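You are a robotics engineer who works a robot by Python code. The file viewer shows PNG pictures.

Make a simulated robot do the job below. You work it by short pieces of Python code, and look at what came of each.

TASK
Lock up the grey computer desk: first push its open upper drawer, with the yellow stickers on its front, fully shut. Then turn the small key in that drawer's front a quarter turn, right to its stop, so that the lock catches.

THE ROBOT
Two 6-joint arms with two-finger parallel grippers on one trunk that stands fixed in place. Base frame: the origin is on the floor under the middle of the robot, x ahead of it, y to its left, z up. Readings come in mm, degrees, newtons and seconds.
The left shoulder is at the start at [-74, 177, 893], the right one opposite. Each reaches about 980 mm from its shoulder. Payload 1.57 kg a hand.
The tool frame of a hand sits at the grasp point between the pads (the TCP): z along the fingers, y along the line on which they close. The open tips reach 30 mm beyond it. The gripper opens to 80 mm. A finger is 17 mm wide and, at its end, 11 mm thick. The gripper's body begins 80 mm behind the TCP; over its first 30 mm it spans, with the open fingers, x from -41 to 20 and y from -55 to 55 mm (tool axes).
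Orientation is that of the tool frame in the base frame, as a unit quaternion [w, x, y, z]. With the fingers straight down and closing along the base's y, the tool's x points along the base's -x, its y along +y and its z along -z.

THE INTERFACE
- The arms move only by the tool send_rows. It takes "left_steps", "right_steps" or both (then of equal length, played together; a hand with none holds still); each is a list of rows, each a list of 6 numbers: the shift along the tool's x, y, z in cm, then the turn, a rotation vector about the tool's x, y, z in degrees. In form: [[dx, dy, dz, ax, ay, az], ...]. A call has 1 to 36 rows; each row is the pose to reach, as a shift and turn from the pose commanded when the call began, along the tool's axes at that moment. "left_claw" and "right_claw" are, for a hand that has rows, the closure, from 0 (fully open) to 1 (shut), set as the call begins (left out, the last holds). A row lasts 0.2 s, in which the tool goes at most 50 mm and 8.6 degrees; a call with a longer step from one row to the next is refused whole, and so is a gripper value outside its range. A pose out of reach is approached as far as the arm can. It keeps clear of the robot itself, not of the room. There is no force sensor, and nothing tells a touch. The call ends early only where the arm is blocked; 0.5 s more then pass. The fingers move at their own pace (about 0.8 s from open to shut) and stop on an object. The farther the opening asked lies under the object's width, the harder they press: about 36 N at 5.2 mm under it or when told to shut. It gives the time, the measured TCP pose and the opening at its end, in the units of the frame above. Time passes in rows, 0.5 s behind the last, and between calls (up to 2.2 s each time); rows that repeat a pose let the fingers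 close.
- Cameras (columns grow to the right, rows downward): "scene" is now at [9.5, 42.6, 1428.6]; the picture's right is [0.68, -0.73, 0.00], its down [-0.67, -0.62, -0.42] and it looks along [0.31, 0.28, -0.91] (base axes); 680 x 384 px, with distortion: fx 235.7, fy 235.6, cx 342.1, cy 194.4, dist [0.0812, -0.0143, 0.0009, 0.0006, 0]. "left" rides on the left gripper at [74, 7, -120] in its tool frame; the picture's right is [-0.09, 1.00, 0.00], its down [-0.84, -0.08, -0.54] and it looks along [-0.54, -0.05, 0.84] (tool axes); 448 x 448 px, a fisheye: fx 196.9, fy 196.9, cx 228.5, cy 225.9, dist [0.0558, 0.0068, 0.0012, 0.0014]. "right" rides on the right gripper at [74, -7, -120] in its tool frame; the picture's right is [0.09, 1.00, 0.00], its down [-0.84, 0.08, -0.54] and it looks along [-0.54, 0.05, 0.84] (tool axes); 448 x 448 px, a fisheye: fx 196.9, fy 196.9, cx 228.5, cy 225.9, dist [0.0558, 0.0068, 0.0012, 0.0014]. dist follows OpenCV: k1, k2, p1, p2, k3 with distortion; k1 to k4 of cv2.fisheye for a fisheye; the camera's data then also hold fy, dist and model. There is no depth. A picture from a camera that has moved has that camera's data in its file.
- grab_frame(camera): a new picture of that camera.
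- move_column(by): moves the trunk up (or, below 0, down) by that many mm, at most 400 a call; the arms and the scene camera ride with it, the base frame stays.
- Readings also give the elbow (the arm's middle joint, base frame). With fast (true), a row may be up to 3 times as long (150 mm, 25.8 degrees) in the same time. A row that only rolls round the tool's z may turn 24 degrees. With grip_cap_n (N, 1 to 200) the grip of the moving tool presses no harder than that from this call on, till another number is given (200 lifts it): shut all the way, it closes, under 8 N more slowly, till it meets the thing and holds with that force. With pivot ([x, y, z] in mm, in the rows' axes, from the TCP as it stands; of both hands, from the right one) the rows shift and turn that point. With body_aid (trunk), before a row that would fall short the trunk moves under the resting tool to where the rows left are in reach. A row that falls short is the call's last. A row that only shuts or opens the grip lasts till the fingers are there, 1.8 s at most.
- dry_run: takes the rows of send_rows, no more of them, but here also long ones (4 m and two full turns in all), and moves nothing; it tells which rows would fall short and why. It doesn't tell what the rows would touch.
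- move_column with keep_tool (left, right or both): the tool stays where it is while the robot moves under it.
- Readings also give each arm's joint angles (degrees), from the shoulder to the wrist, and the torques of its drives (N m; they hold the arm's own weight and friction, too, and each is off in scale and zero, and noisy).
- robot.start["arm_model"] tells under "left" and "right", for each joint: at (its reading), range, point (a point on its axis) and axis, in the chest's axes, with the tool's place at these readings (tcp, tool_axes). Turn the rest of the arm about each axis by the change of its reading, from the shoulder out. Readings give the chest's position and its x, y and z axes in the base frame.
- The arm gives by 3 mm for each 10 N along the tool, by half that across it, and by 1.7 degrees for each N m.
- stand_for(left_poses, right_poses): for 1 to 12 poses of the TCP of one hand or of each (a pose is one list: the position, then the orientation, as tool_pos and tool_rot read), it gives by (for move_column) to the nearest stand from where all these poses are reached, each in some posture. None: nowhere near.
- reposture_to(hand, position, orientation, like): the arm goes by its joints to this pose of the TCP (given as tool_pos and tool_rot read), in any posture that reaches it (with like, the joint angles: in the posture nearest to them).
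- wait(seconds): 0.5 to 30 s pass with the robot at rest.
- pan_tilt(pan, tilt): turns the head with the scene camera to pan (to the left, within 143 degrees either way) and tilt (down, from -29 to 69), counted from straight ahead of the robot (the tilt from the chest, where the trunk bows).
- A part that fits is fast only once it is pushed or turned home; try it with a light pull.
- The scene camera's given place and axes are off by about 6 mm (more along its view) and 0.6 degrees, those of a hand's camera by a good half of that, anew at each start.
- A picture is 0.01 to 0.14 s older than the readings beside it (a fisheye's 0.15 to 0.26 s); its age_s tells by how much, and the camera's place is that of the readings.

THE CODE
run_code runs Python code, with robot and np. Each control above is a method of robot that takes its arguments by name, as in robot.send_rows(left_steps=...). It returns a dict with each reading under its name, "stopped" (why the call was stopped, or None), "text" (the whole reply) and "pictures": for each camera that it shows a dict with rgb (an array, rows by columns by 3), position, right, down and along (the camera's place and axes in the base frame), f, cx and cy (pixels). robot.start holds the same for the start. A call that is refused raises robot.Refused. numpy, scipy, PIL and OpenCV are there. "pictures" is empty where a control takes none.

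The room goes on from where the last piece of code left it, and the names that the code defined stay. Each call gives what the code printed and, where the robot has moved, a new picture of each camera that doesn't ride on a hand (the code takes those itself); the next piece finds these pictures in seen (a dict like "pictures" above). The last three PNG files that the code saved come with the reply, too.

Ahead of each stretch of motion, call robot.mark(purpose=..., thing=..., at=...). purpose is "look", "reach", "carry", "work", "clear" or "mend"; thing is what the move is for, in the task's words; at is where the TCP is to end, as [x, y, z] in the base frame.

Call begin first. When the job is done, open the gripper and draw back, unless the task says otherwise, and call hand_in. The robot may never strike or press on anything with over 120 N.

Request:
begin()

```text
The code runs in /workdir/runs/start0.
clock: 0.0
left_tool_pos: [71.1, 614.3, 880.6]
left_tool_rot: [0.0, 0.0, 1.0, 0.001]
left_grip_width: 80.1
left_joint angles: [76.7, 8.8, 0.0, 110.0, 10.6, 87.5, -76.9]
left_joint torques: [1.96, -13.65, 0.4, -9.36, 0.01, -0.12, 0.08]
left_elbow: [1.1, 227.4, 1224.6]
right_tool_pos: [497.2, 10.2, 868.3]
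right_tool_rot: [0.0, 0.0, 1.0, 0.0]
right_grip_width: 80.0
right_joint angles: [-19.6, 24.0, 0.0, 92.2, -3.7, 79.7, 20.0]
right_joint torques: [-1.62, -22.2, 0.19, -11.16, 0.17, -0.18, 0.01]
right_elbow: [113.7, -131.4, 1174.9]
trunk travel left (down, up): [-175.0, 153.0]
chest position: [-104.2, 0.5, 898.6]
chest axes: [[0.9819, -0.0002, -0.1896], [0.0002, 1.0, 0.0], [0.1896, 0.0, 0.9819]]
head pan, tilt: [42.8, 65.4]
at 0 s; pictures: scene
```

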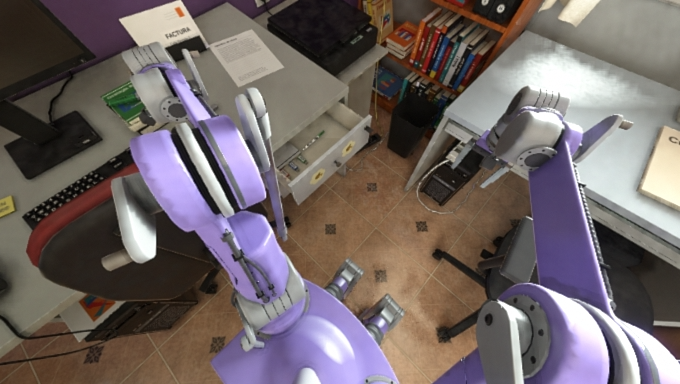

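```python
from PIL import Image
import json
print(robot.start.keys())
for k,v in robot.start.items():
    if k not in ('pictures','text'): print(k, v)
def save(p,name,s=2,crop=None):
    im=Image.fromarray(p['rgb'])
    if crop: im=im.crop(crop)
    im=im.resize((int(im.width*s),int(im.height*s)),Image.LANCZOS); im.save(name)
P0={}
for c in ['scene','left','right']:
    r=robot.grab_frame(camera=c); P0[c]=r['pictures'][c]; print(r['text']); print({k:v for k,v in P0[c].items() if k!='rgb'})
save(P0['scene'],'s.png',2.5);save(P0['left'],'l.png');save(P0['right'],'r.png')
```

```text
dict_keys(['stopped', 'text', 'clock', 'left_tool_pos', 'left_tool_rot', 'left_grip_width', 'left_joint angles', 'left_joint torques', 'left_elbow', 'right_tool_pos', 'right_tool_rot', 'right_grip_width', 'right_joint angles', 'right_joint torques', 'right_elbow', 'trunk travel left (down, up)', 'chest position', 'chest axes', 'head pan, tilt', 'pictures', 'arm_model'])
stopped None
clock 0.0
left_tool_pos [71.1, 614.3, 880.6]
left_tool_rot [0.0, 0.0, 1.0, 0.001]
left_grip_width 80.1
left_joint angles [76.7, 8.8, 0.0, 110.0, 10.6, 87.5, -76.9]
left_joint torques [1.96, -13.65, 0.4, -9.36, 0.01, -0.12, 0.08]
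left_elbow [1.1, 227.4, 1224.6]
right_tool_pos [497.2, 10.2, 868.3]
right_tool_rot [0.0, 0.0, 1.0, 0.0]
right_grip_width 80.0
right_joint angles [-19.6, 24.0, 0.0, 92.2, -3.7, 79.7, 20.0]
right_joint torques [-1.62, -22.2, 0.19, -11.16, 0.17, -0.18, 0.01]
right_elbow [113.7, -131.4, 1174.9]
trunk travel left (down, up) [-175.0, 153.0]
chest position [-104.2, 0.5, 898.6]
chest axes [[0.9819, -0.0002, -0.1896], [0.0002, 1.0, 0.0], [0.1896, 0.0, 0.9819]]
head pan, tilt [42.8, 65.4]
arm_model {'left': {'at': [76.69, 8.79, 0.0, 109.95, 10.64, 87.49, -76.91], 'range': [[-129.0, 129.0], [-52.0, 84.0], [0.0, 0.0], [28.0, 167.0], [-164.0, 164.0], [-115.0, 115.0], [-172.0, 172.0]], 'point': [[30.0, 176.6, -161.9], [30.0, 176.6, 0.0], [33.6, 191.9, 101.8], [42.1, 227.6, 339.2], [110.6, 517.4, 231.1], [133.7, 614.7, 231.1], [146.0, 614.7, 167.2]], 'axis': [[0.0, 0.0, 1.0], [0.0, 0.0, 0.0], [0.0, 0.0, 0.0], [0.0, 0.0, 0.0], [-0.2303, -0.9731, 0.0], [-0.9564, 0.2263, -0.1846], [-0.1896, -0.0001, 0.9819]], 'slides': [False, False, False, False, False, False, False], 'tcp': [175.4, 614.7, 15.0], 'tool_axes': [[-0.9819, -0.0001, -0.1896], [-0.0001, 1.0, 0.0001], [0.1896, 0.0001, -0.9819]]}, 'right': {'at': [-19.61, 24.05, 0.0, 92.22, -3.71, 79.71, 19.96], 'range': [[-129.0, 129.0], [-52.0, 84.0], [0.0, 0.0], [28.0, 167.0], [-164.0, 164.0], [-115.0, 115.0], [-172.0, 172.0]], 'point': [[30.0, -176.6, -161.9], [30.0, -176.6, 0.0], [69.5, -162.5, 94.0], [161.8, -129.6, 313.4], [460.0, -23.4, 301.1], [554.2, 10.2, 301.1], [566.5, 10.2, 237.3]], 'axis': [[0.0, 0.0, -1.0], [0.0, 0.0, 0.0], [0.0, 0.0, 0.0], [0.0, 0.0, 0.0], [0.942, 0.3356, 0.0], [-0.3349, 0.94, -0.0647], [0.1896, -0.0001, -0.9819]], 'slides': [False, False, False, False, False, False, False], 'tcp': [595.9, 10.2, 85.1], 'tool_axes':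 [[-0.9819, 0.0003, -0.1896], [0.0003, 1.0, 0.0], [0.1896, -0.0001, -0.9819]]}}
taken
{'position': array([   9.5,   42.6, 1428.6]), 'right': array([ 0.6797, -0.7335,  0.    ]), 'down': array([-0.6669, -0.618 , -0.4164]), 'along': array([ 0.3054,  0.283 , -0.9092]), 'f': 235.7, 'cx': 342.1, 'cy': 194.4, 'fy': 235.6, 'dist': array([ 0.0812, -0.0143,  0.0009,  0.0006,  0.    ]), 'model': 'radial', 'age_s': 0.041}
taken
{'position': array([  -2.2,  622.2, 1001.5]), 'right': array([0.0922, 0.9957, 0.    ]), 'down': array([ 0.8368, -0.0774,  0.542 ]), 'along': array([ 0.5397, -0.05  , -0.8404]), 'f': 196.9, 'cx': 228.5, 'cy': 225.9, 'fy': 196.9, 'dist': array([0.0558, 0.0068, 0.0012, 0.0014]), 'model': 'fisheye', 'age_s': 0.24}
taken
{'position': array([424.7,   2.8, 990.9]), 'right': array([-9.050e-02,  9.959e-01,  7.000e-04]), 'down': array([0.837 , 0.0756, 0.5419]), 'along': array([ 0.5396,  0.0497, -0.8404]), 'f': 196.9, 'cx': 228.5, 'cy': 225.9, 'fy': 196.9, 'dist': array([0.0558, 0.0068, 0.0012, 0.0014]), 'model': 'fisheye', 'age_s': 0.194}
at 0 s; pictures: s.png, l.png, r.png
```

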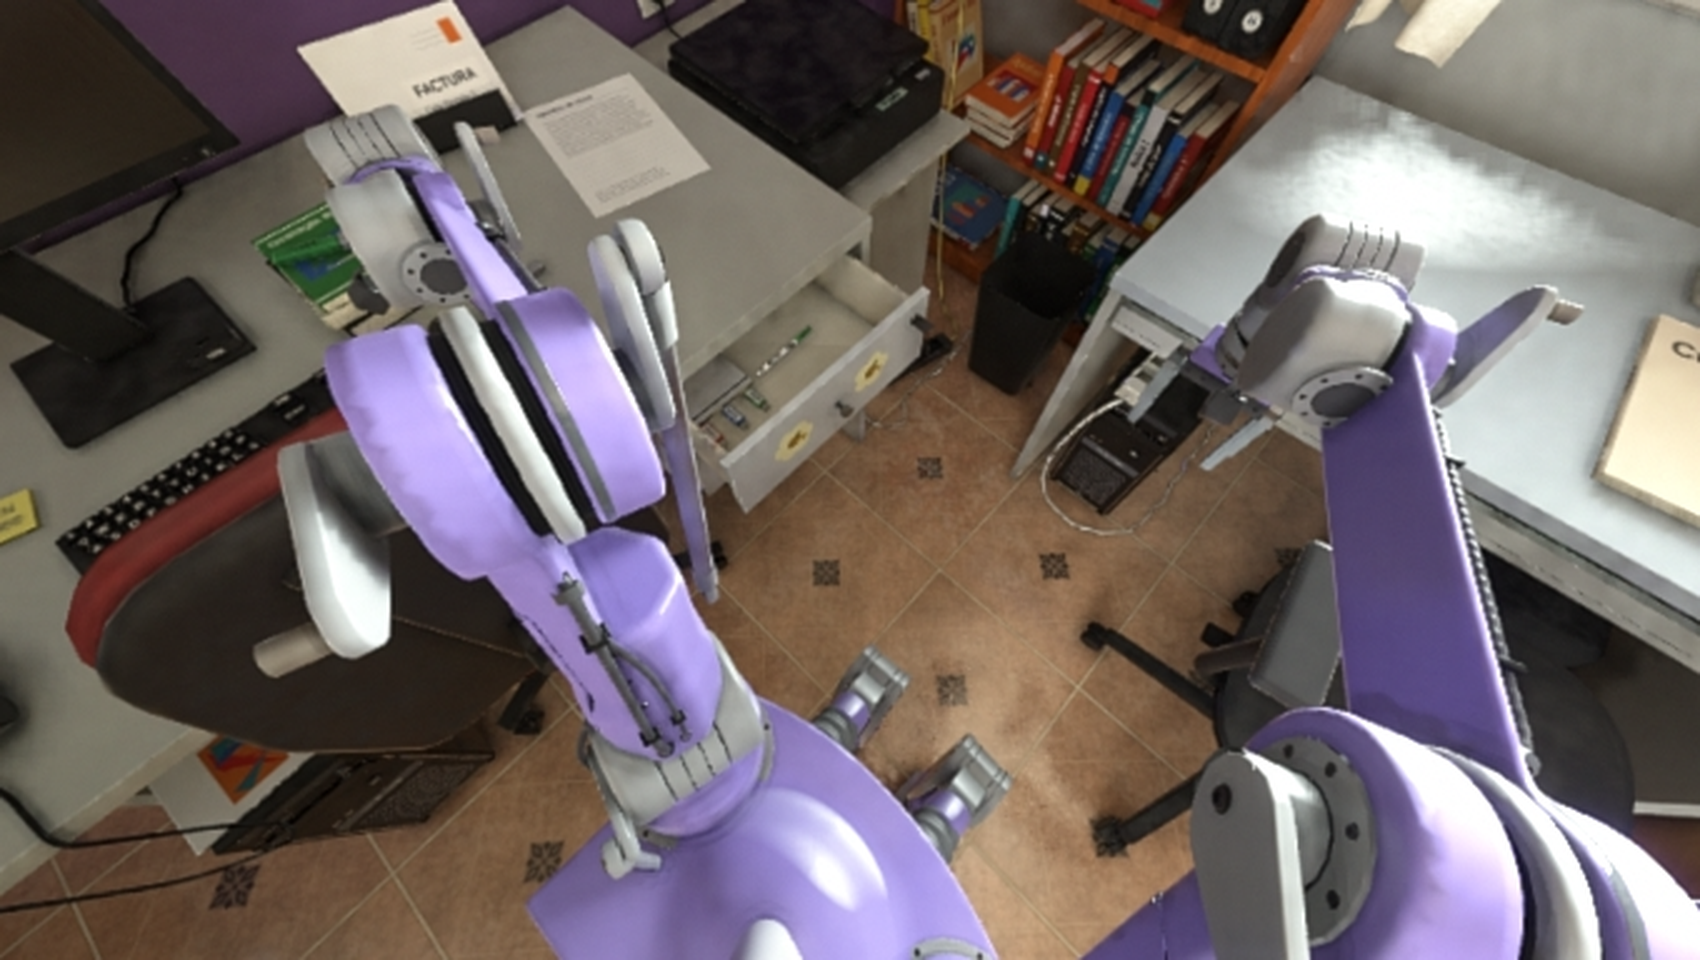

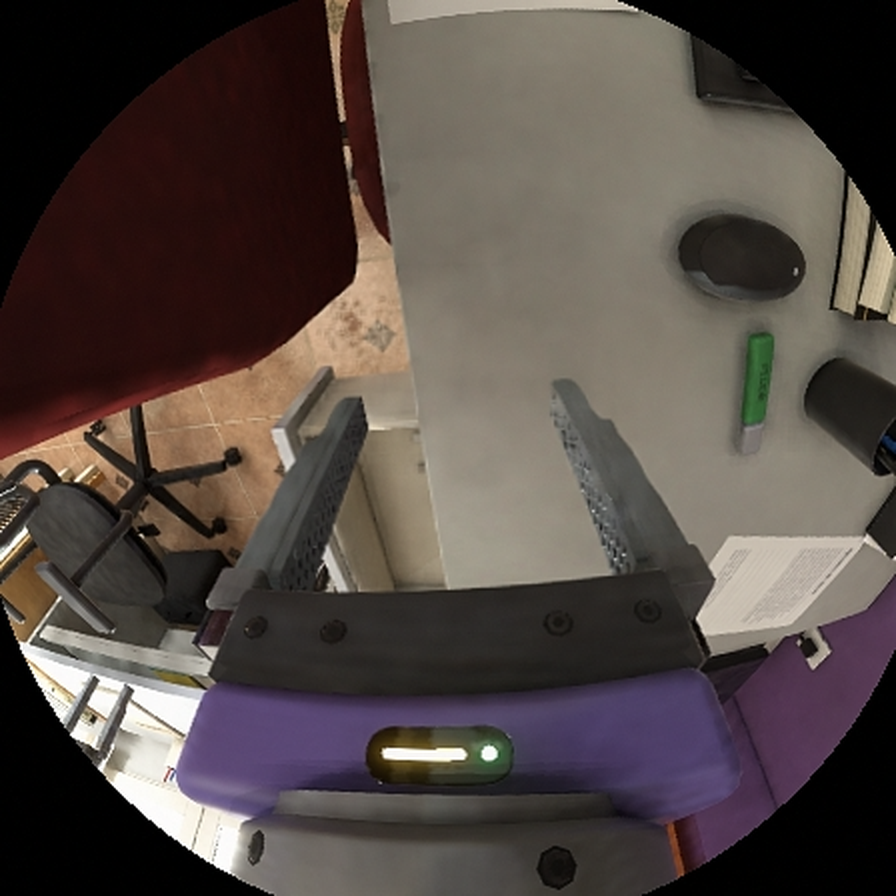

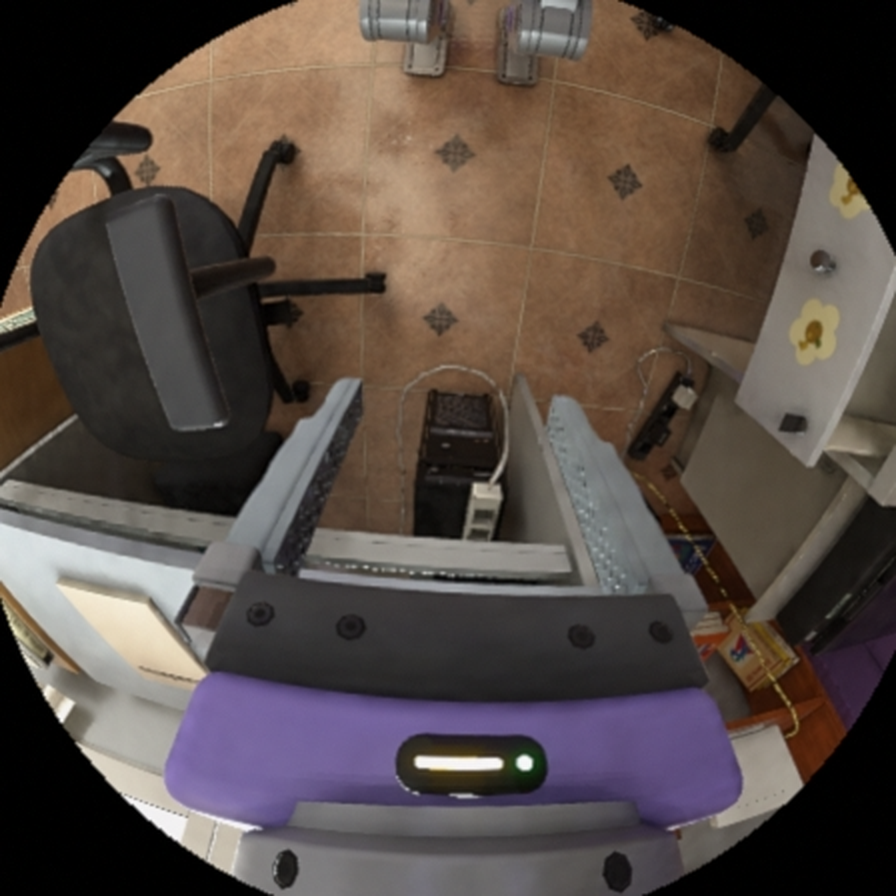

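```python
import cv2
from scipy.spatial.transform import Rotation as Rot
def ray(p,u,v):
    K=np.array([[p['f'],0,p['cx']],[0,p.get('fy',p['f']),p['cy']],[0,0,1.]])
    pt=np.array([[[u,v]]],float)
    if p['model']=='fisheye':
        x=(u-p['cx'])/p['f']; y=(v-p['cy'])/p['fy']; rd=np.hypot(x,y); th=rd; k=p['dist']
        for _ in range(20):
            f=th*(1+k[0]*th**2+k[1]*th**4+k[2]*th**6+k[3]*th**8)-rd
            df=1+3*k[0]*th**2+5*k[1]*th**4+7*k[2]*th**6+9*k[3]*th**8
            th-=f/df
        d=np.array([np.sin(th)*x/max(rd,1e-9),np.sin(th)*y/max(rd,1e-9),np.cos(th)])
    else:
        q=cv2.undistortPoints(pt,K,np.array(p['dist']))[0,0]; d=np.array([q[0],q[1],1])
    D=d[0]*np.array(p['right'])+d[1]*np.array(p['down'])+d[2]*np.array(p['along'])
    return np.array(p['position'],float),D/np.linalg.norm(D)
def proj(p,X):
    X=np.atleast_2d(np.array(X,float))-p['position']
    c=np.stack([X@p['right'],X@p['down'],X@p['along']],1)
    if p['model']=='fisheye':
        r=np.hypot(c[:,0],c[:,1]); th=np.arctan2(r,c[:,2]); k=p['dist']
        rd=th*(1+k[0]*th**2+k[1]*th**4+k[2]*th**6+k[3]*th**8)
        return np.stack([p['cx']+p['f']*rd*c[:,0]/r,p['cy']+p['fy']*rd*c[:,1]/r],1)
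    K=np.array([[p['f'],0,p['cx']],[0,p['fy'],p['cy']],[0,0,1.]])
    return cv2.projectPoints(c,np.zeros(3),np.zeros(3),K,np.array(p['dist']))[0][:,0]
def tri(*obs):
    A=np.zeros((3,3));b=np.zeros(3);rs=[ray(*o) for o in obs]
    for o,d in rs:
        M=np.eye(3)-np.outer(d,d);A+=M;b+=M@o
    X=np.linalg.solve(A,b)
    return X,[round(float(np.linalg.norm(np.cross(X-o,d))),1) for o,d in rs]
def onplane(p,u,v,ax,val):
    o,d=ray(p,u,v); return o+d*(val-o[ax])/d[ax]
from PIL import ImageDraw
def zoom(p,name,crop,s=8,step=10,pts=None):
    im=Image.fromarray(p['rgb']).crop(crop); im=im.resize((im.width*s,im.height*s),Image.BICUBIC)
    d=ImageDraw.Draw(im)
    for u in range((crop[0]//step+1)*step,crop[2],step):
        x=(u-crop[0]+.5)*s; d.line([x,0,x,8],fill='cyan'); d.text((x+2,8),str(u),fill='cyan')
    for v in range((crop[1]//step+1)*step,crop[3],step):
        y=(v-crop[1]+.5)*s; d.line([0,y,8,y],fill='cyan'); d.text((10,y-4),str(v),fill='cyan')
    if pts is not None:
        for u,v in pts:
            x=(u-crop[0]+.5)*s;y=(v-crop[1]+.5)*s; d.ellipse([x-2,y-2,x+2,y+2],fill='red')
    im.save(name)
zoom(P0['scene'],'s.png',(265,75,395,215),8)
zoom(P0['right'],'r.png',(340,55,448,265),6)
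zoom(P0['left'],'l.png',(125,165,245,305),7)
```

```text
at 0 s; pictures: s.png, r.png, l.png
```

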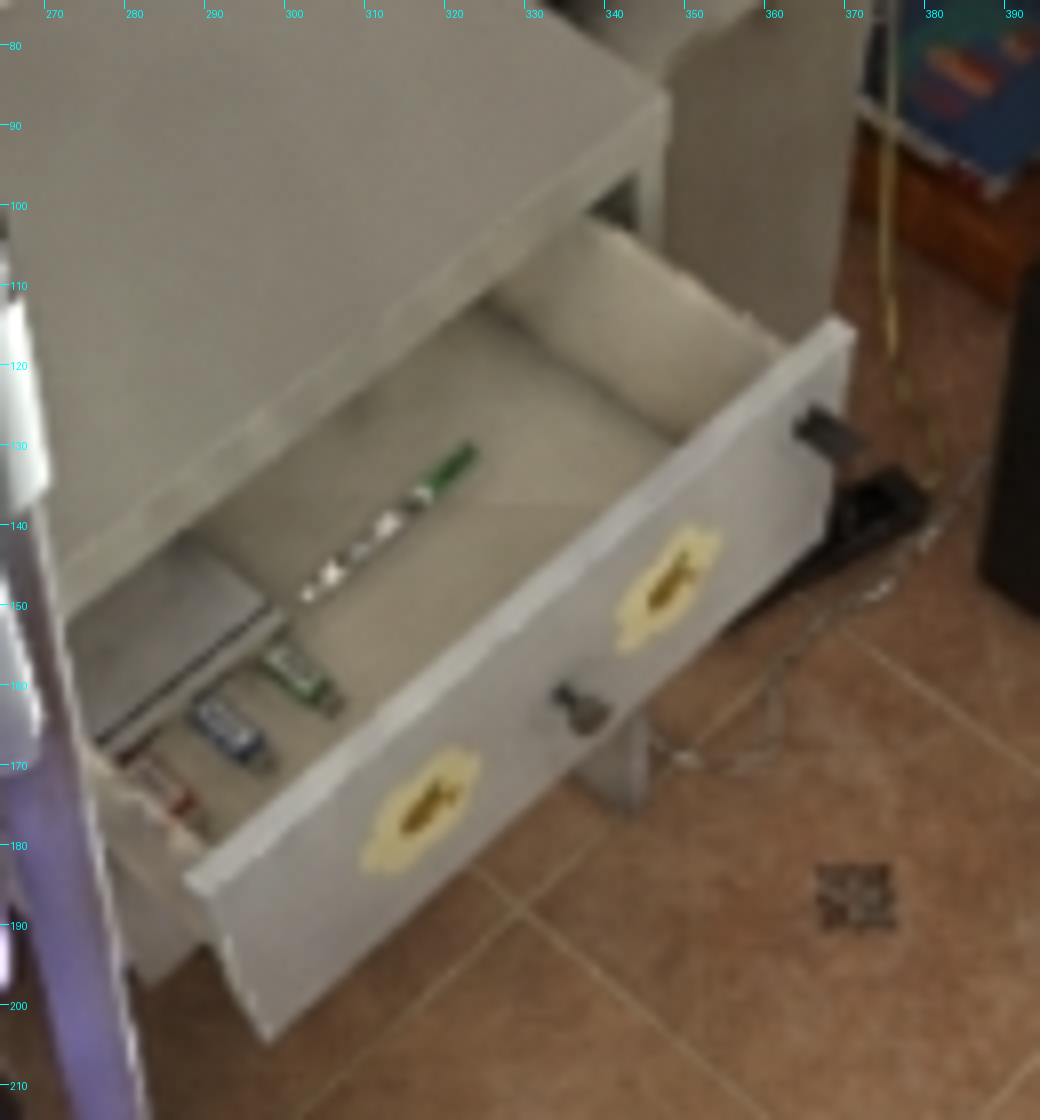

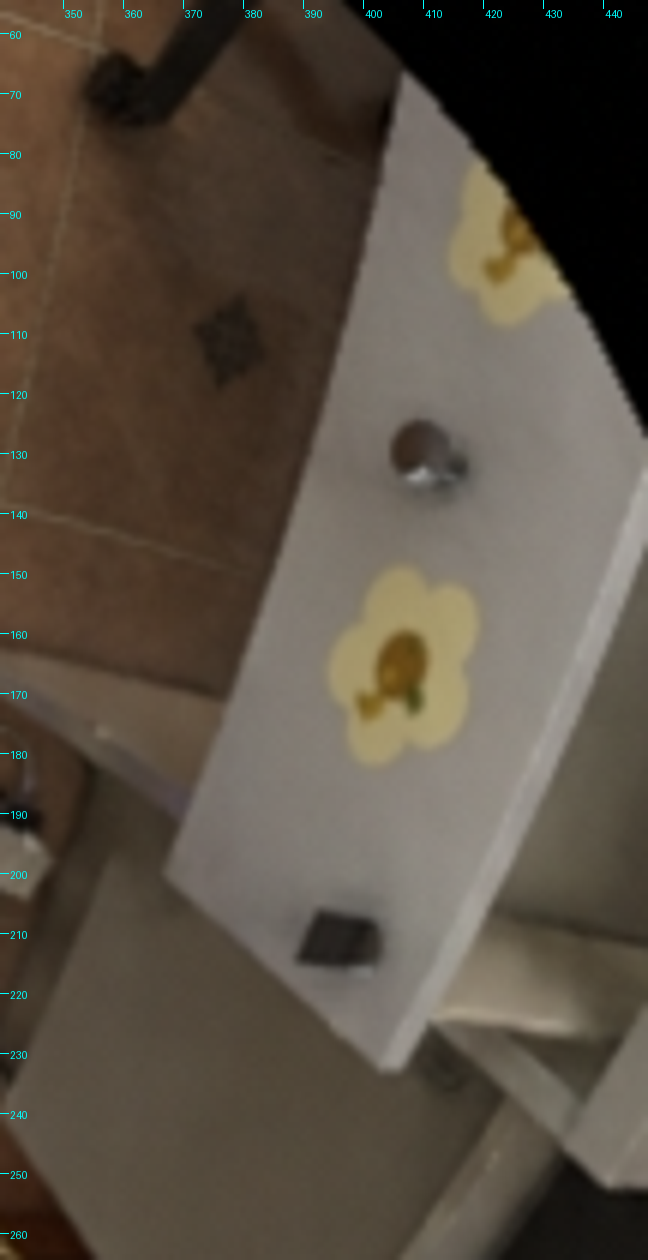

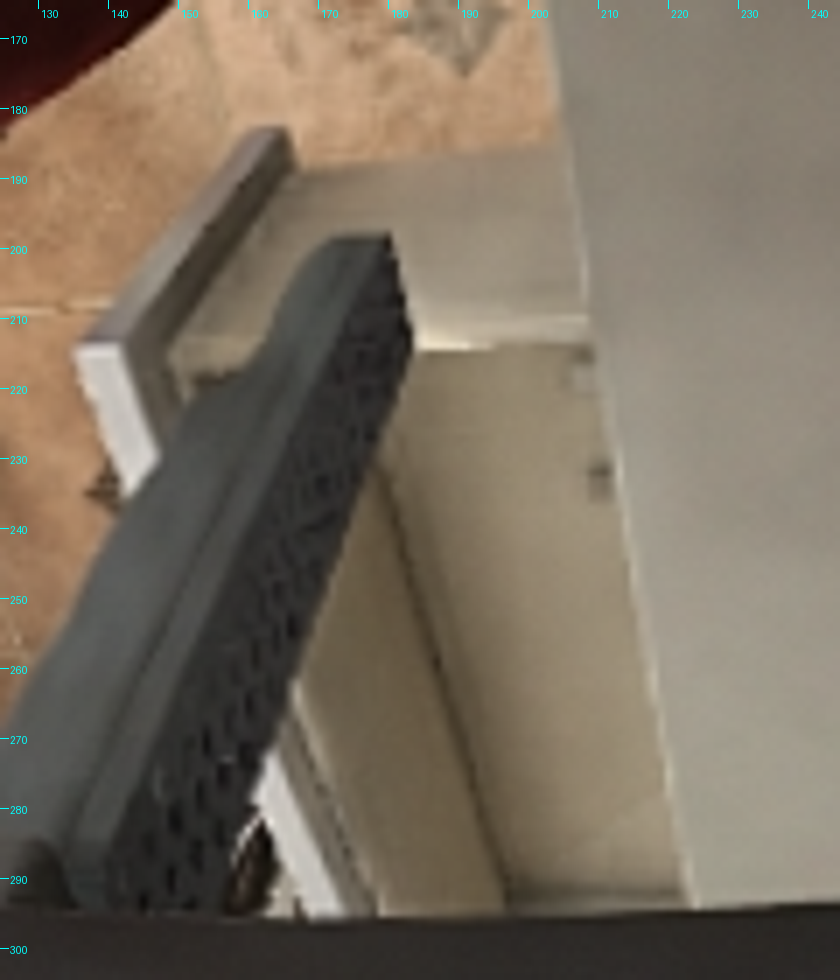

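```python
S,Rr,L=P0['scene'],P0['right'],P0['left']
print('top front right corner',tri((S,371,116),(Rr,403,232.5)))
print('bot front right',tri((S,367.5,141.5),(Rr,367,200)))
print('top front left',tri((S,289.5,186),(L,135.3,213.8)))
print('bot front left',tri((S,298,204.5),(L,160.5,183)))
print('knob',tri((S,338,163.5),(Rr,409.5,130)))
print('sticker R',tri((S,348.3,147.7),(Rr,406.3,165.3)))
print('sticker L',tri((S,317.5,175.5),(Rr,426,93)))
print('key',tri((S,368.3,128.5),(Rr,396,211)))
print('desk corner top',tri((S,348,86.5),(Rr,441,252)))
for uv in [(348,86.5),(300,125),(272,146)]:
    print([onplane(S,*uv,2,z).round() for z in (720,740,760)])
for uv in [(203.5,170),(212,230),(223,293),(182,15)]:
    print([onplane(L,*uv,2,z).round() for z in (720,740,760)])
```

```text
top front right corner (array([588.704592  , 420.29994873, 699.72168731]), [4.2, 4.2])
bot front right (array([586.29383935, 417.0102155 , 540.89933226]), [2.9, 2.9])
top front left (array([154.76890621, 427.99679454, 691.01875559]), [1.5, 1.5])
bot front left (array([155.33616154, 427.02673368, 522.31134946]), [0.9, 0.9])
knob (array([373.3175315 , 402.26886479, 616.68147678]), [2.2, 2.2])
sticker R (array([452.09152646, 417.74855107, 628.27027445]), [2.2, 2.2])
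sticker L (array([278.43987216, 424.10419243, 615.88848628]), [2.3, 2.3])
key (array([554.79076786, 402.5056199 , 667.11529092]), [2.0, 2.0])
desk corner top (array([609.44908309, 563.51584111, 741.30826566]), [4.7, 4.7])
[array([622., 577., 720.]), array([604., 562., 740.]), array([587., 547., 760.])]
[array([351., 577., 720.]), array([342., 562., 740.]), array([332., 546., 760.])]
[array([217., 580., 720.]), array([211., 565., 740.]), array([205., 549., 760.])]
[array([ 78., 578., 720.]), array([ 72., 581., 740.]), array([ 66., 584., 760.])]
[array([184., 576., 720.]), array([171., 580., 740.]), array([158., 583., 760.])]
[array([358., 576., 720.]), array([333., 580., 740.]), array([307., 583., 760.])]
[array([-140.,  576.,  720.]), array([-131.,  580.,  740.]), array([-121.,  583.,  760.])]
at 0 s; pictures: none, as the robot has not moved
```

```python
print('other desk foot',tri((S,406,191),(Rr,259,187)))
for uv in [(445,109),(526,30),(490,134),(600,198)]:
    print('desk2',[onplane(S,*uv,2,z).round() for z in (700,730,760)])
print('bin',[onplane(S,*uv,2,0).round() for uv in [(388,146),(405,158)]])
for uv in [(178,135),(130,180),(0,230),(160,0)]:
    print('chair L',[onplane(L,*uv,2,z).round() for z in (800,850,900)])
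for uv in [(135,167),(28,250),(60,205),(265,205)]:
    print('chair S',[onplane(S,*uv,2,z).round() for z in (500,800,850,900)])
zoom(S,'s.png',(380,10,560,230),5,20)
zoom(S,'s2.png',(0,90,300,330),4,20)
def Rq(q): return Rot.from_quat([q[1],q[2],q[3],q[0]])
def qR(R): q=R.as_quat(); return [float(q[3]),float(q[0]),float(q[1]),float(q[2])]
Rk=Rot.from_matrix(np.array([[-1,0,0],[0,0,1],[0,1,0.]]).T)
print(qR(Rk))
Rk2=Rk*Rot.from_euler('z',95,degrees=True); Rk3=Rk*Rot.from_euler('z',-95,degrees=True)
print(robot.stand_for(left_poses=[[480,360,640]+qR(Rk),[480,560,640]+qR(Rk),[557,560,660]+qR(Rk),[557,560,660]+qR(Rk2),[557,560,660]+qR(Rk3)]))
```

```text
other desk foot (array([782.86818465, 192.31601942,  31.60075145]), [4.5, 4.5])
desk2 [array([805., 224., 700.]), array([772., 216., 730.]), array([740., 209., 760.])]
desk2 [array([1431.,  216.,  700.]), array([1372.,  209.,  730.]), array([1314.,  202.,  760.])]
desk2 [array([809.,  35., 700.]), array([776.,  35., 730.]), array([743.,  35., 760.])]
desk2 [array([ 799., -335.,  700.]), array([ 766., -320.,  730.]), array([ 734., -304.,  760.])]
bin [array([1003.,  506.,    0.]), array([1003.,  353.,    0.])]
chair L [array([ 15., 570., 800.]), array([ 11., 583., 850.]), array([  6., 596., 900.])]
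chair L [array([ 55., 504., 800.]), array([ 41., 533., 850.]), array([ 26., 563., 900.])]
chair L [array([ 95., 157., 800.]), array([ 71., 272., 850.]), array([ 47., 388., 900.])]
chair L [array([-122.,  571.,  800.]), array([-92., 584., 850.]), array([-62., 596., 900.])]
chair S [array([-195., 1083.,  500.]), array([-129.,  747.,  800.]), array([-118.,  691.,  850.]), array([-107.,  635.,  900.])]
chair S [array([-613., 1016.,  500.]), array([-412.,  702.,  800.]), array([-378.,  649.,  850.]), array([-345.,  597.,  900.])]
chair S [array([-469., 1119.,  500.]), array([-314.,  771.,  800.]), array([-289.,  713.,  850.]), array([-263.,  655.,  900.])]
chair S [array([ 65., 537., 500.]), array([ 47., 377., 800.]), array([ 44., 350., 850.]), array([ 41., 324., 900.])]
[0.0, 0.0, 0.7071067811865475, 0.7071067811865475]
{'stopped': None, 'text': 'by: -100.0', 'by': -100.0, 'pictures': {}}
at 0 s; pictures: scene, s.png, s2.png
```

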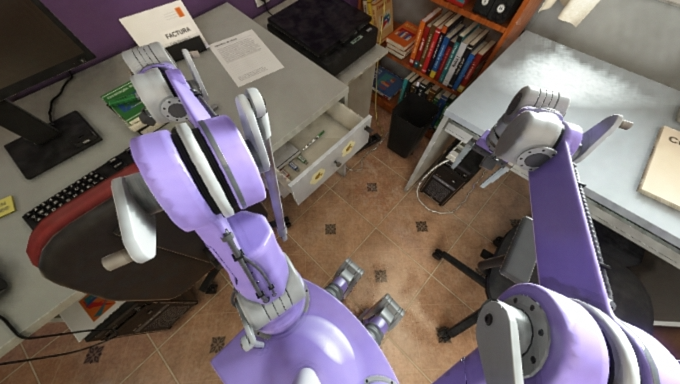

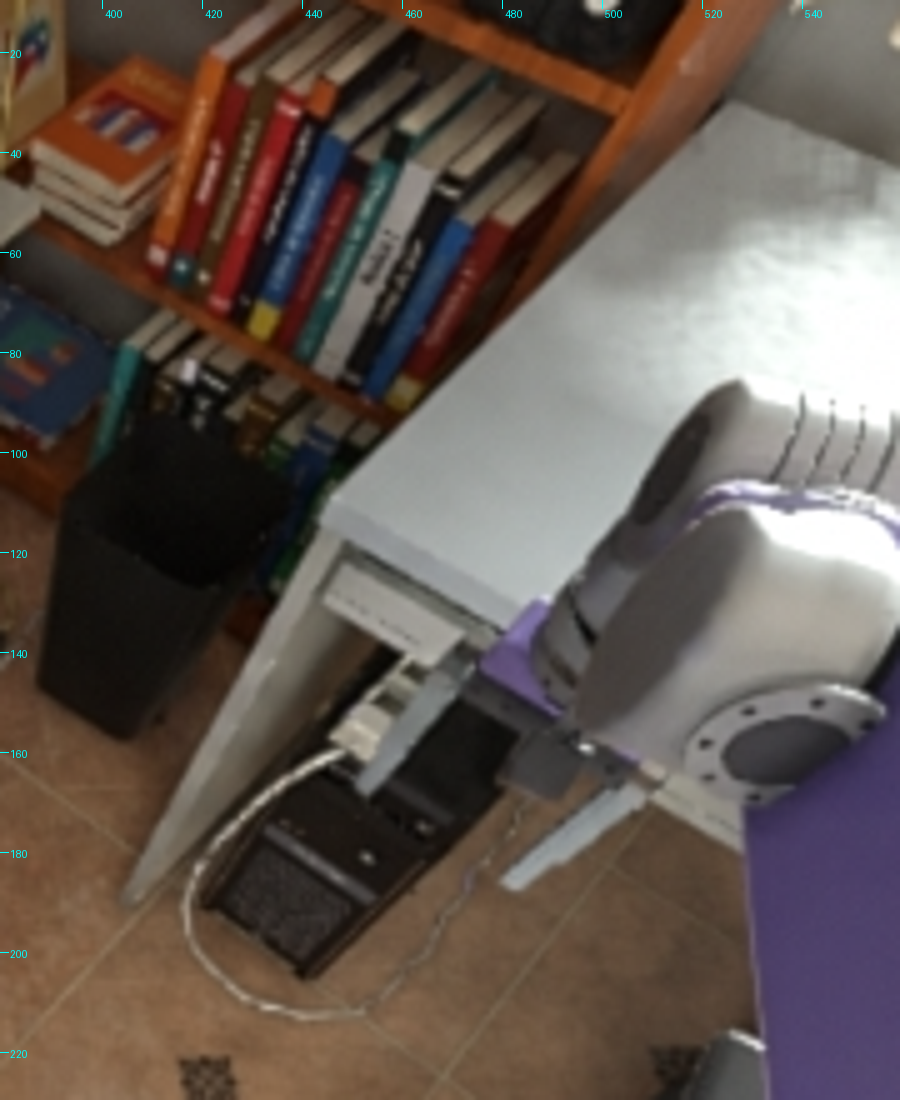

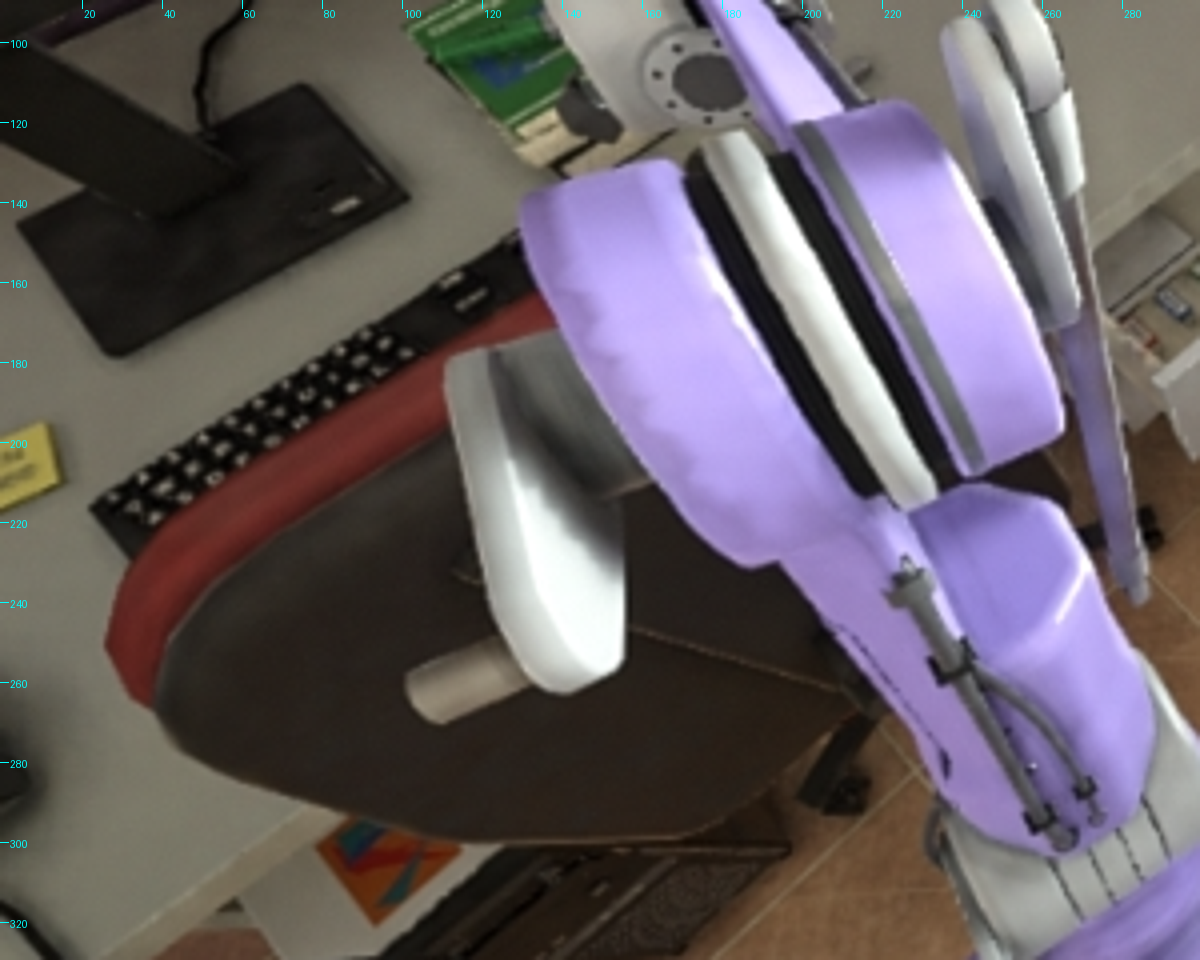

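```python
st={'last':robot.start}
def cur(h='left'):
    r=st['last']; return np.array(r[h+'_tool_pos'],float),Rq(r[h+'_tool_rot'])
def rows_from(p0,R0,poses):
    return [list(np.round(R0.inv().apply(np.array(p)-p0)/10,4))+list(np.round((R0.inv()*R).as_rotvec(degrees=True),3)) for p,R in poses]
def ik(p,R,chest=None,axes=None):
    r=st['last']; C=np.array(chest if chest is not None else r['chest position']); A=np.array(axes if axes is not None else r['chest axes'])
    z=R.apply([0,0,1]); W=A@(np.array(p)-220*z-C); zc=A@z
    d=W-np.array([30,176.6,0]); q1=np.arctan2(d[1],d[0]); rr=np.hypot(d[0],d[1])-100; h=d[2]
    D=np.hypot(rr,h); a,b=343.2,316.8
    if D>a+b: return 'far',D
    base=np.arctan2(rr,h); q2=base-np.arccos((a*a+D*D-b*b)/(2*a*D)); q4=base+np.arccos((b*b+D*D-a*a)/(2*b*D))
    e=np.array([np.cos(q1),np.sin(q1),0]); q6=np.arccos(zc@e)
    return np.degrees([q1,q2,q4,q6]).round(1), (np.array(p)-220*z).round()
p0,R0=cur(); print(ik(p0,R0))
def Rtool(yaw=0,down=0,roll=0):
    return Rot.from_euler('z',-yaw,degrees=True)*Rot.from_euler('x',-down,degrees=True)*Rk*Rot.from_euler('z',roll,degrees=True)
for p,R in [([480,360,640],Rtool()),([480,550,640],Rtool()),([557,565,660],Rtool()),([557,565,660],Rtool(roll=95)),([557,565,660],Rtool(roll=-95)),([557,520,660],Rtool()),([480,370,660],Rtool(down=30)),([480,370,660],Rtool(down=20,yaw=20))]:
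    print(p,ik(p,R))
    print('   ',robot.dry_run(left_steps=rows_from(p0,R0,[([330,560,880],Rtool(down=70)),(p,R)]))['text'])
```

```text
(array([ 76.6,   8.6, 109.9,  87.4]), array([  71.,  614., 1101.]))
[480, 360, 640] (array([ -3.6,  69.1, 146.9,  93.6]), array([480., 140., 640.]))
    every row is in reach
[480, 550, 640] (array([ 14.5,  70.9, 143.7,  75.5]), array([480., 330., 640.]))
    every row is in reach
[557, 565, 660] (array([ 14.2,  76. , 127.2,  75.8]), array([557., 345., 660.]))
    every row is in reach
[557, 565, 660] (array([ 14.2,  76. , 127.2,  75.8]), array([557., 345., 660.]))
    every row is in reach
[557, 565, 660] (array([ 14.2,  76. , 127.2,  75.8]), array([557., 345., 660.]))
    every row is in reach
[557, 520, 660] (array([ 10.5,  74.5, 129.3,  79.5]), array([557., 300., 660.]))
    every row is in reach
[480, 370, 660] (array([  0.3,  49.3, 139. ,  84.4]), array([480., 179., 770.]))
    every row is in reach
[480, 370, 660] (array([-1.000e-01,  5.010e+01,  1.534e+02,  6.780e+01]), array([409., 176., 735.]))
    every row is in reach
at 0 s; pictures: scene
```

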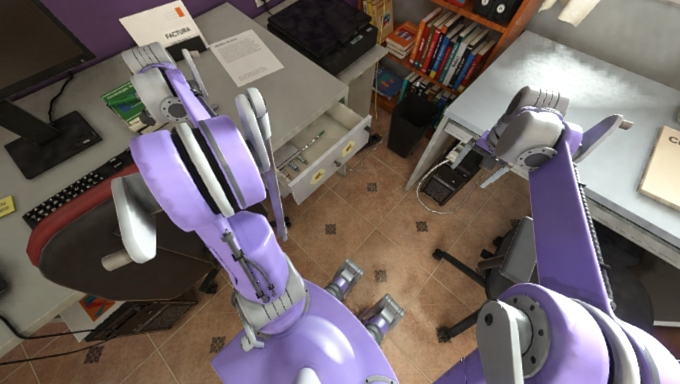

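```python
from scipy.interpolate import CubicSpline, PchipInterpolator
cmd={'p':np.array([71.1,614.3,880.6]),'R':Rq([0,0,1,0.001])}
def ease(n):
    t=np.arange(1,n+1)/n; return 0.5*(0.5-0.5*np.cos(np.pi*t))+0.5*(3*t**2-2*t**3)
def spline_path(wps,n,w=3.0):
    W=np.array(wps,float); d=np.sqrt((np.diff(W[:,:3],axis=0)**2).sum(1)+(w*np.diff(W[:,3:],axis=0))**2@np.ones(3))
    s=np.r_[0,np.cumsum(d)]/d.sum(); f=CubicSpline(s,W,bc_type='natural') if len(W)>2 else (lambda x: W[0]+np.outer(x,W[1]-W[0]))
    Q=f(ease(n)); return [(q[:3],Rtool(*q[3:])) for q in Q],Q
def steps(poses):
    pp=[(cmd['p'],cmd['R'])]+poses
    return max(np.linalg.norm(b[0]-a[0]) for a,b in zip(pp,pp[1:])),max(np.degrees((a[1].inv()*b[1]).magnitude()) for a,b in zip(pp,pp[1:]))
def go(poses,**kw):
    r=robot.send_rows(left_steps=[[float(x) for x in row] for row in rows_from(cmd['p'],cmd['R'],poses)],**kw)
    st['last']=r; cmd['p'],cmd['R']=np.array(poses[-1][0],float),poses[-1][1]
    print(r['text']); p,R=cur(); print('err',(p-cmd['p']).round(1),(R*cmd['R'].inv()).as_rotvec(degrees=True).round(2))
    return r
poses,Q=spline_path([[71.1,614.3,880.6,0,90,0],[215,595,880,0,80,0],[375,490,835,0,60,0],[465,380,735,0,39,0],[480,358,645,0,30,0]],24)
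print(steps(poses))
for (p,R),q in zip(poses,Q): print(q.round(),'tip',(p+R.apply([0,0,30])).round(),'cam',(p+R.apply([74,7,-120])).round(),ik(p,R))
print(robot.dry_run(left_steps=rows_from(cmd['p'],cmd['R'],poses))['text'])
```

```text
(np.float64(40.51651536532064), np.float64(4.647035585492229))
[ 74. 614. 881.   0.  90.   0.] tip [ 74. 614. 851.] cam [   0.  621. 1001.] (array([ 76.3,   8.6, 109.8,  87.2]), array([  74.,  613., 1101.]))
[ 83. 614. 881.   0.  89.   0.] tip [ 83. 614. 851.] cam [   9.  619. 1001.] (array([ 75.1,   8.4, 109.4,  86.5]), array([  83.,  611., 1101.]))
[ 97. 613. 881.   0.  88.   0.] tip [ 97. 614. 851.] cam [  23.  616. 1002.] (array([ 73.3,   8.2, 108.9,  85.3]), array([  97.,  607., 1101.]))
[116. 611. 882.   0.  87.   0.] tip [116. 613. 852.] cam [  42.  613. 1002.] (array([ 70.8,   8. , 108.2,  83.8]), array([ 116.,  601., 1102.]))
[139. 609. 882.   0.  86.   0.] tip [139. 612. 852.] cam [  65.  607. 1002.] (array([ 67.7,   7.9, 107.3,  81.9]), array([ 139.,  593., 1102.]))
[166. 606. 882.   0.  84.   0.] tip [166. 609. 852.] cam [  92.  600. 1002.] (array([ 64. ,   7.8, 106.5,  79.7]), array([ 166.,  582., 1101.]))
[196. 600. 881.   0.  82.   0.] tip [196. 605. 852.] cam [ 122.  589. 1001.] (array([ 59.9,   7.9, 105.8,  77.2]), array([ 196.,  568., 1099.]))
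[227. 591. 879.   0.  79.   0.] tip [227. 597. 849.] cam [153. 575. 998.] (array([ 55.2,   7.9, 105.5,  74.7]), array([ 227.,  549., 1095.]))
[259. 577. 874.   0.  76.   0.] tip [259. 585. 845.] cam [185. 555. 992.] (array([ 50. ,   7.9, 105.7,  72.2]), array([ 259.,  523., 1088.]))
[291. 560. 867.   0.  72.   0.] tip [291. 569. 839.] cam [217. 530. 984.] (array([ 44.2,   8.1, 106.5,  70. ]), array([ 291.,  492., 1077.]))
[322. 538. 858.   0.  68.   0.] tip [322. 549. 830.] cam [248. 500. 972.] (array([ 38.1,   8.7, 107.9,  68.5]), array([ 322.,  456., 1063.]))
[351. 513. 847.   0.  64.   0.] tip [351. 526. 820.] cam [277. 467. 958.] (array([ 31.6,  10. , 110. ,  68. ]), array([ 351.,  417., 1044.]))
[378. 487. 833.   0.  59.   0.] tip [378. 502. 807.] cam [304. 432. 940.] (array([ 25.2,  12.1, 112.7,  68.6]), array([ 378.,  375., 1023.]))
[403. 459. 818.   0.  55.   0.] tip [403. 477. 793.] cam [329. 396. 920.] (array([ 19.1,  15.2, 115.8,  70.4]), array([403., 333., 997.]))
[425. 433. 800.   0.  50.   0.] tip [425. 453. 777.] cam [351. 362. 897.] (array([ 13.7,  19.3, 119.2,  73. ]), array([425., 293., 969.]))
[442. 411. 780.   0.  46.   0.] tip [442. 432. 758.] cam [368. 332. 871.] (array([  9.2,  24. , 122.8,  75.8]), array([442., 258., 938.]))
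[456. 393. 758.   0.  42.   0.] tip [456. 415. 737.] cam [382. 308. 843.] (array([  5.8,  29. , 126.3,  78.4]), array([456., 229., 905.]))
[465. 380. 734.   0.  39.   0.] tip [465. 403. 715.] cam [391. 290. 815.] (array([  3.3,  34. , 129.8,  80.6]), array([465., 208., 872.]))
[471. 371. 710.   0.  36.   0.] tip [471. 395. 693.] cam [397. 278. 787.] (array([  1.7,  38.7, 133. ,  82.2]), array([471., 193., 840.]))
[475. 366. 688.   0.  34.   0.] tip [475. 391. 672.] cam [401. 270. 761.] (array([  0.6,  43. , 135.7,  83.4]), array([475., 183., 811.]))
[477. 362. 670.   0.  32.   0.] tip [477. 388. 654.] cam [403. 264. 740.] (array([-1.000e-01,  4.660e+01,  1.378e+02,  8.430e+01]), array([477., 176., 788.]))
[479. 360. 656.   0.  31.   0.] tip [479. 386. 641.] cam [405. 261. 724.] (array([ -0.6,  49.2, 139.2,  84.9]), array([479., 171., 770.]))
[480. 358. 648.   0.  30.   0.] tip [480. 384. 633.] cam [406. 258. 714.] (array([ -0.9,  50.9, 140.1,  85.3]), array([480., 168., 759.]))
[480. 358. 645.   0.  30.   0.] tip [480. 384. 630.] cam [406. 258. 711.] (array([ -1. ,  51.5, 140.3,  85.4]), array([480., 167., 755.]))
every row is in reach
at 0 s; pictures: scene
```

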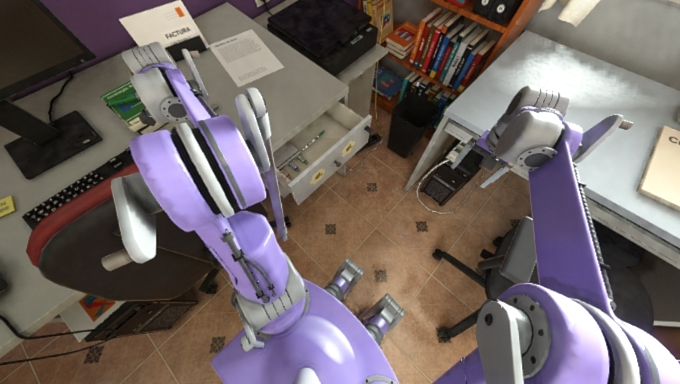

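```python
poses,Q=spline_path([[71.1,614.3,880.6,0,90,0],[215,595,882,0,80,0],[375,485,838,0,60,0],[465,370,738,0,40,0],[480,356,648,0,30,0]],24)
print(steps(poses))
robot.mark(purpose='reach',thing='open upper drawer',at=[480,356,648])
r=go(poses,left_claw=1.0)
L1=robot.grab_frame(camera='left')['pictures']['left']; R1=robot.grab_frame(camera='right')['pictures']['right']
save(L1,'l.png',2.2); save(R1,'r.png',2)
```

```text
(np.float64(41.38412562109442), np.float64(4.324006316027749))
clock: 5.2
left_tool_pos: [481.1, 354.9, 648.7]
left_tool_rot: [0.002, 0.001, 0.868, 0.497]
left_grip_width: 0.0
left_joint angles: [-1.1, 50.7, 0.0, 139.9, -60.1, 85.3, 10.0]
left_joint torques: [-0.49, -23.67, 0.47, -6.13, -0.81, 0.08, 0.11]
left_elbow: [230.3, 172.6, 1054.5]
right_tool_pos: [497.1, 10.2, 868.4]
right_tool_rot: [0.0, 0.0, 1.0, 0.0]
right_grip_width: 80.0
right_joint angles: [-19.6, 24.0, 0.0, 92.2, -3.7, 79.7, 20.0]
right_joint torques: [-1.68, -22.22, -0.05, -10.76, 0.14, -0.14, 0.01]
right_elbow: [113.7, -131.4, 1174.9]
left joints allow a turn about the tool's z of: [180.0, -160.0]
trunk travel left (down, up): [-175.0, 153.0]
chest position: [-104.3, 0.5, 898.6]
chest axes: [[0.9819, 0.0, -0.1895], [0.0, 1.0, 0.0], [0.1895, 0.0, 0.9819]]
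head pan, tilt: [42.8, 65.4]
err [ 1.1 -1.1  0.7] [-0.41 -0.14 -0.21]
at 5 s; pictures: scene, l.png, r.png
```

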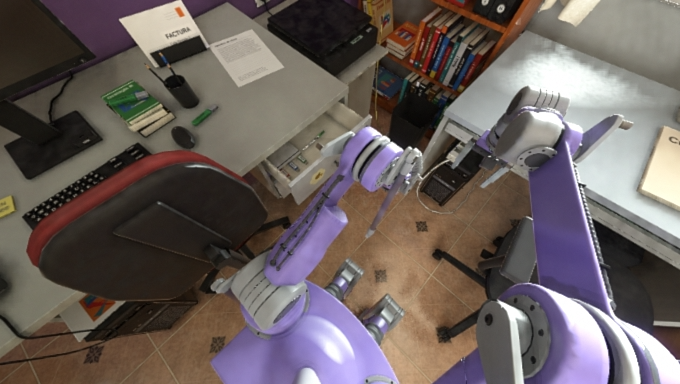

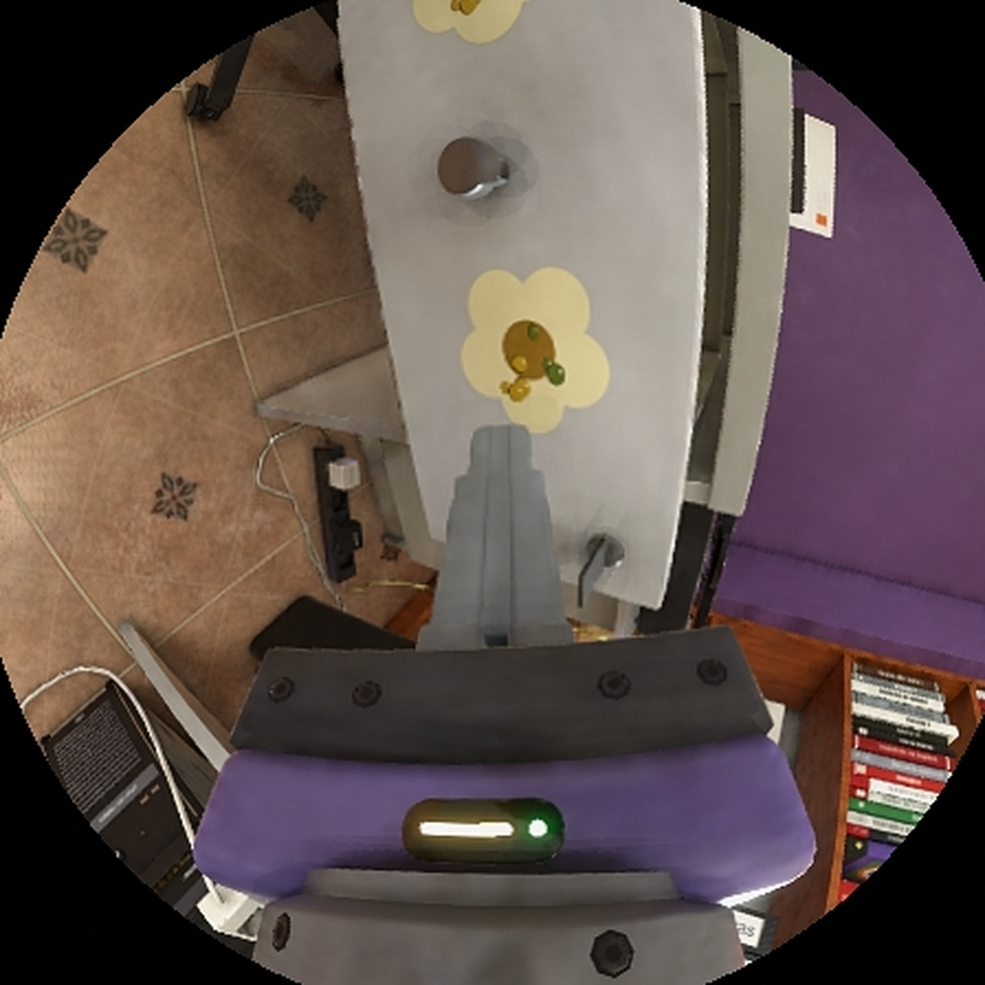

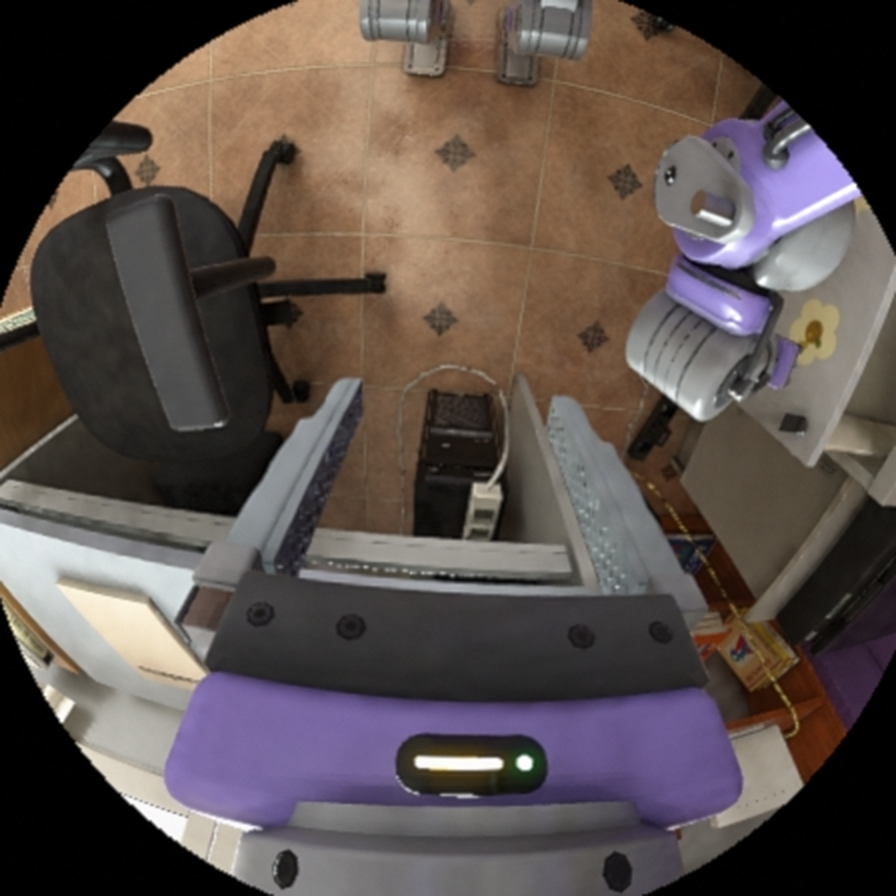

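```python
S1=seen['scene']
print({k:v for k,v in L1.items() if k!='rgb'})
zoom(L1,'l.png',(245,195,355,300),9)
zoom(L1,'l2.png',(185,50,295,205),6)
zoom(S1,'s.png',(240,75,395,215),7)
```

```text
{'position': array([406.7, 255.6, 717.4]), 'right': array([0.0908, 0.5052, 0.8582]), 'down': array([ 0.8359, -0.5071,  0.2102]), 'along': array([ 0.5415,  0.6983, -0.4683]), 'f': 196.9, 'cx': 228.5, 'cy': 225.9, 'fy': 196.9, 'dist': array([0.0558, 0.0068, 0.0012, 0.0014]), 'model': 'fisheye', 'age_s': 0.241}
at 5 s; pictures: l.png, l2.png, s.png
```

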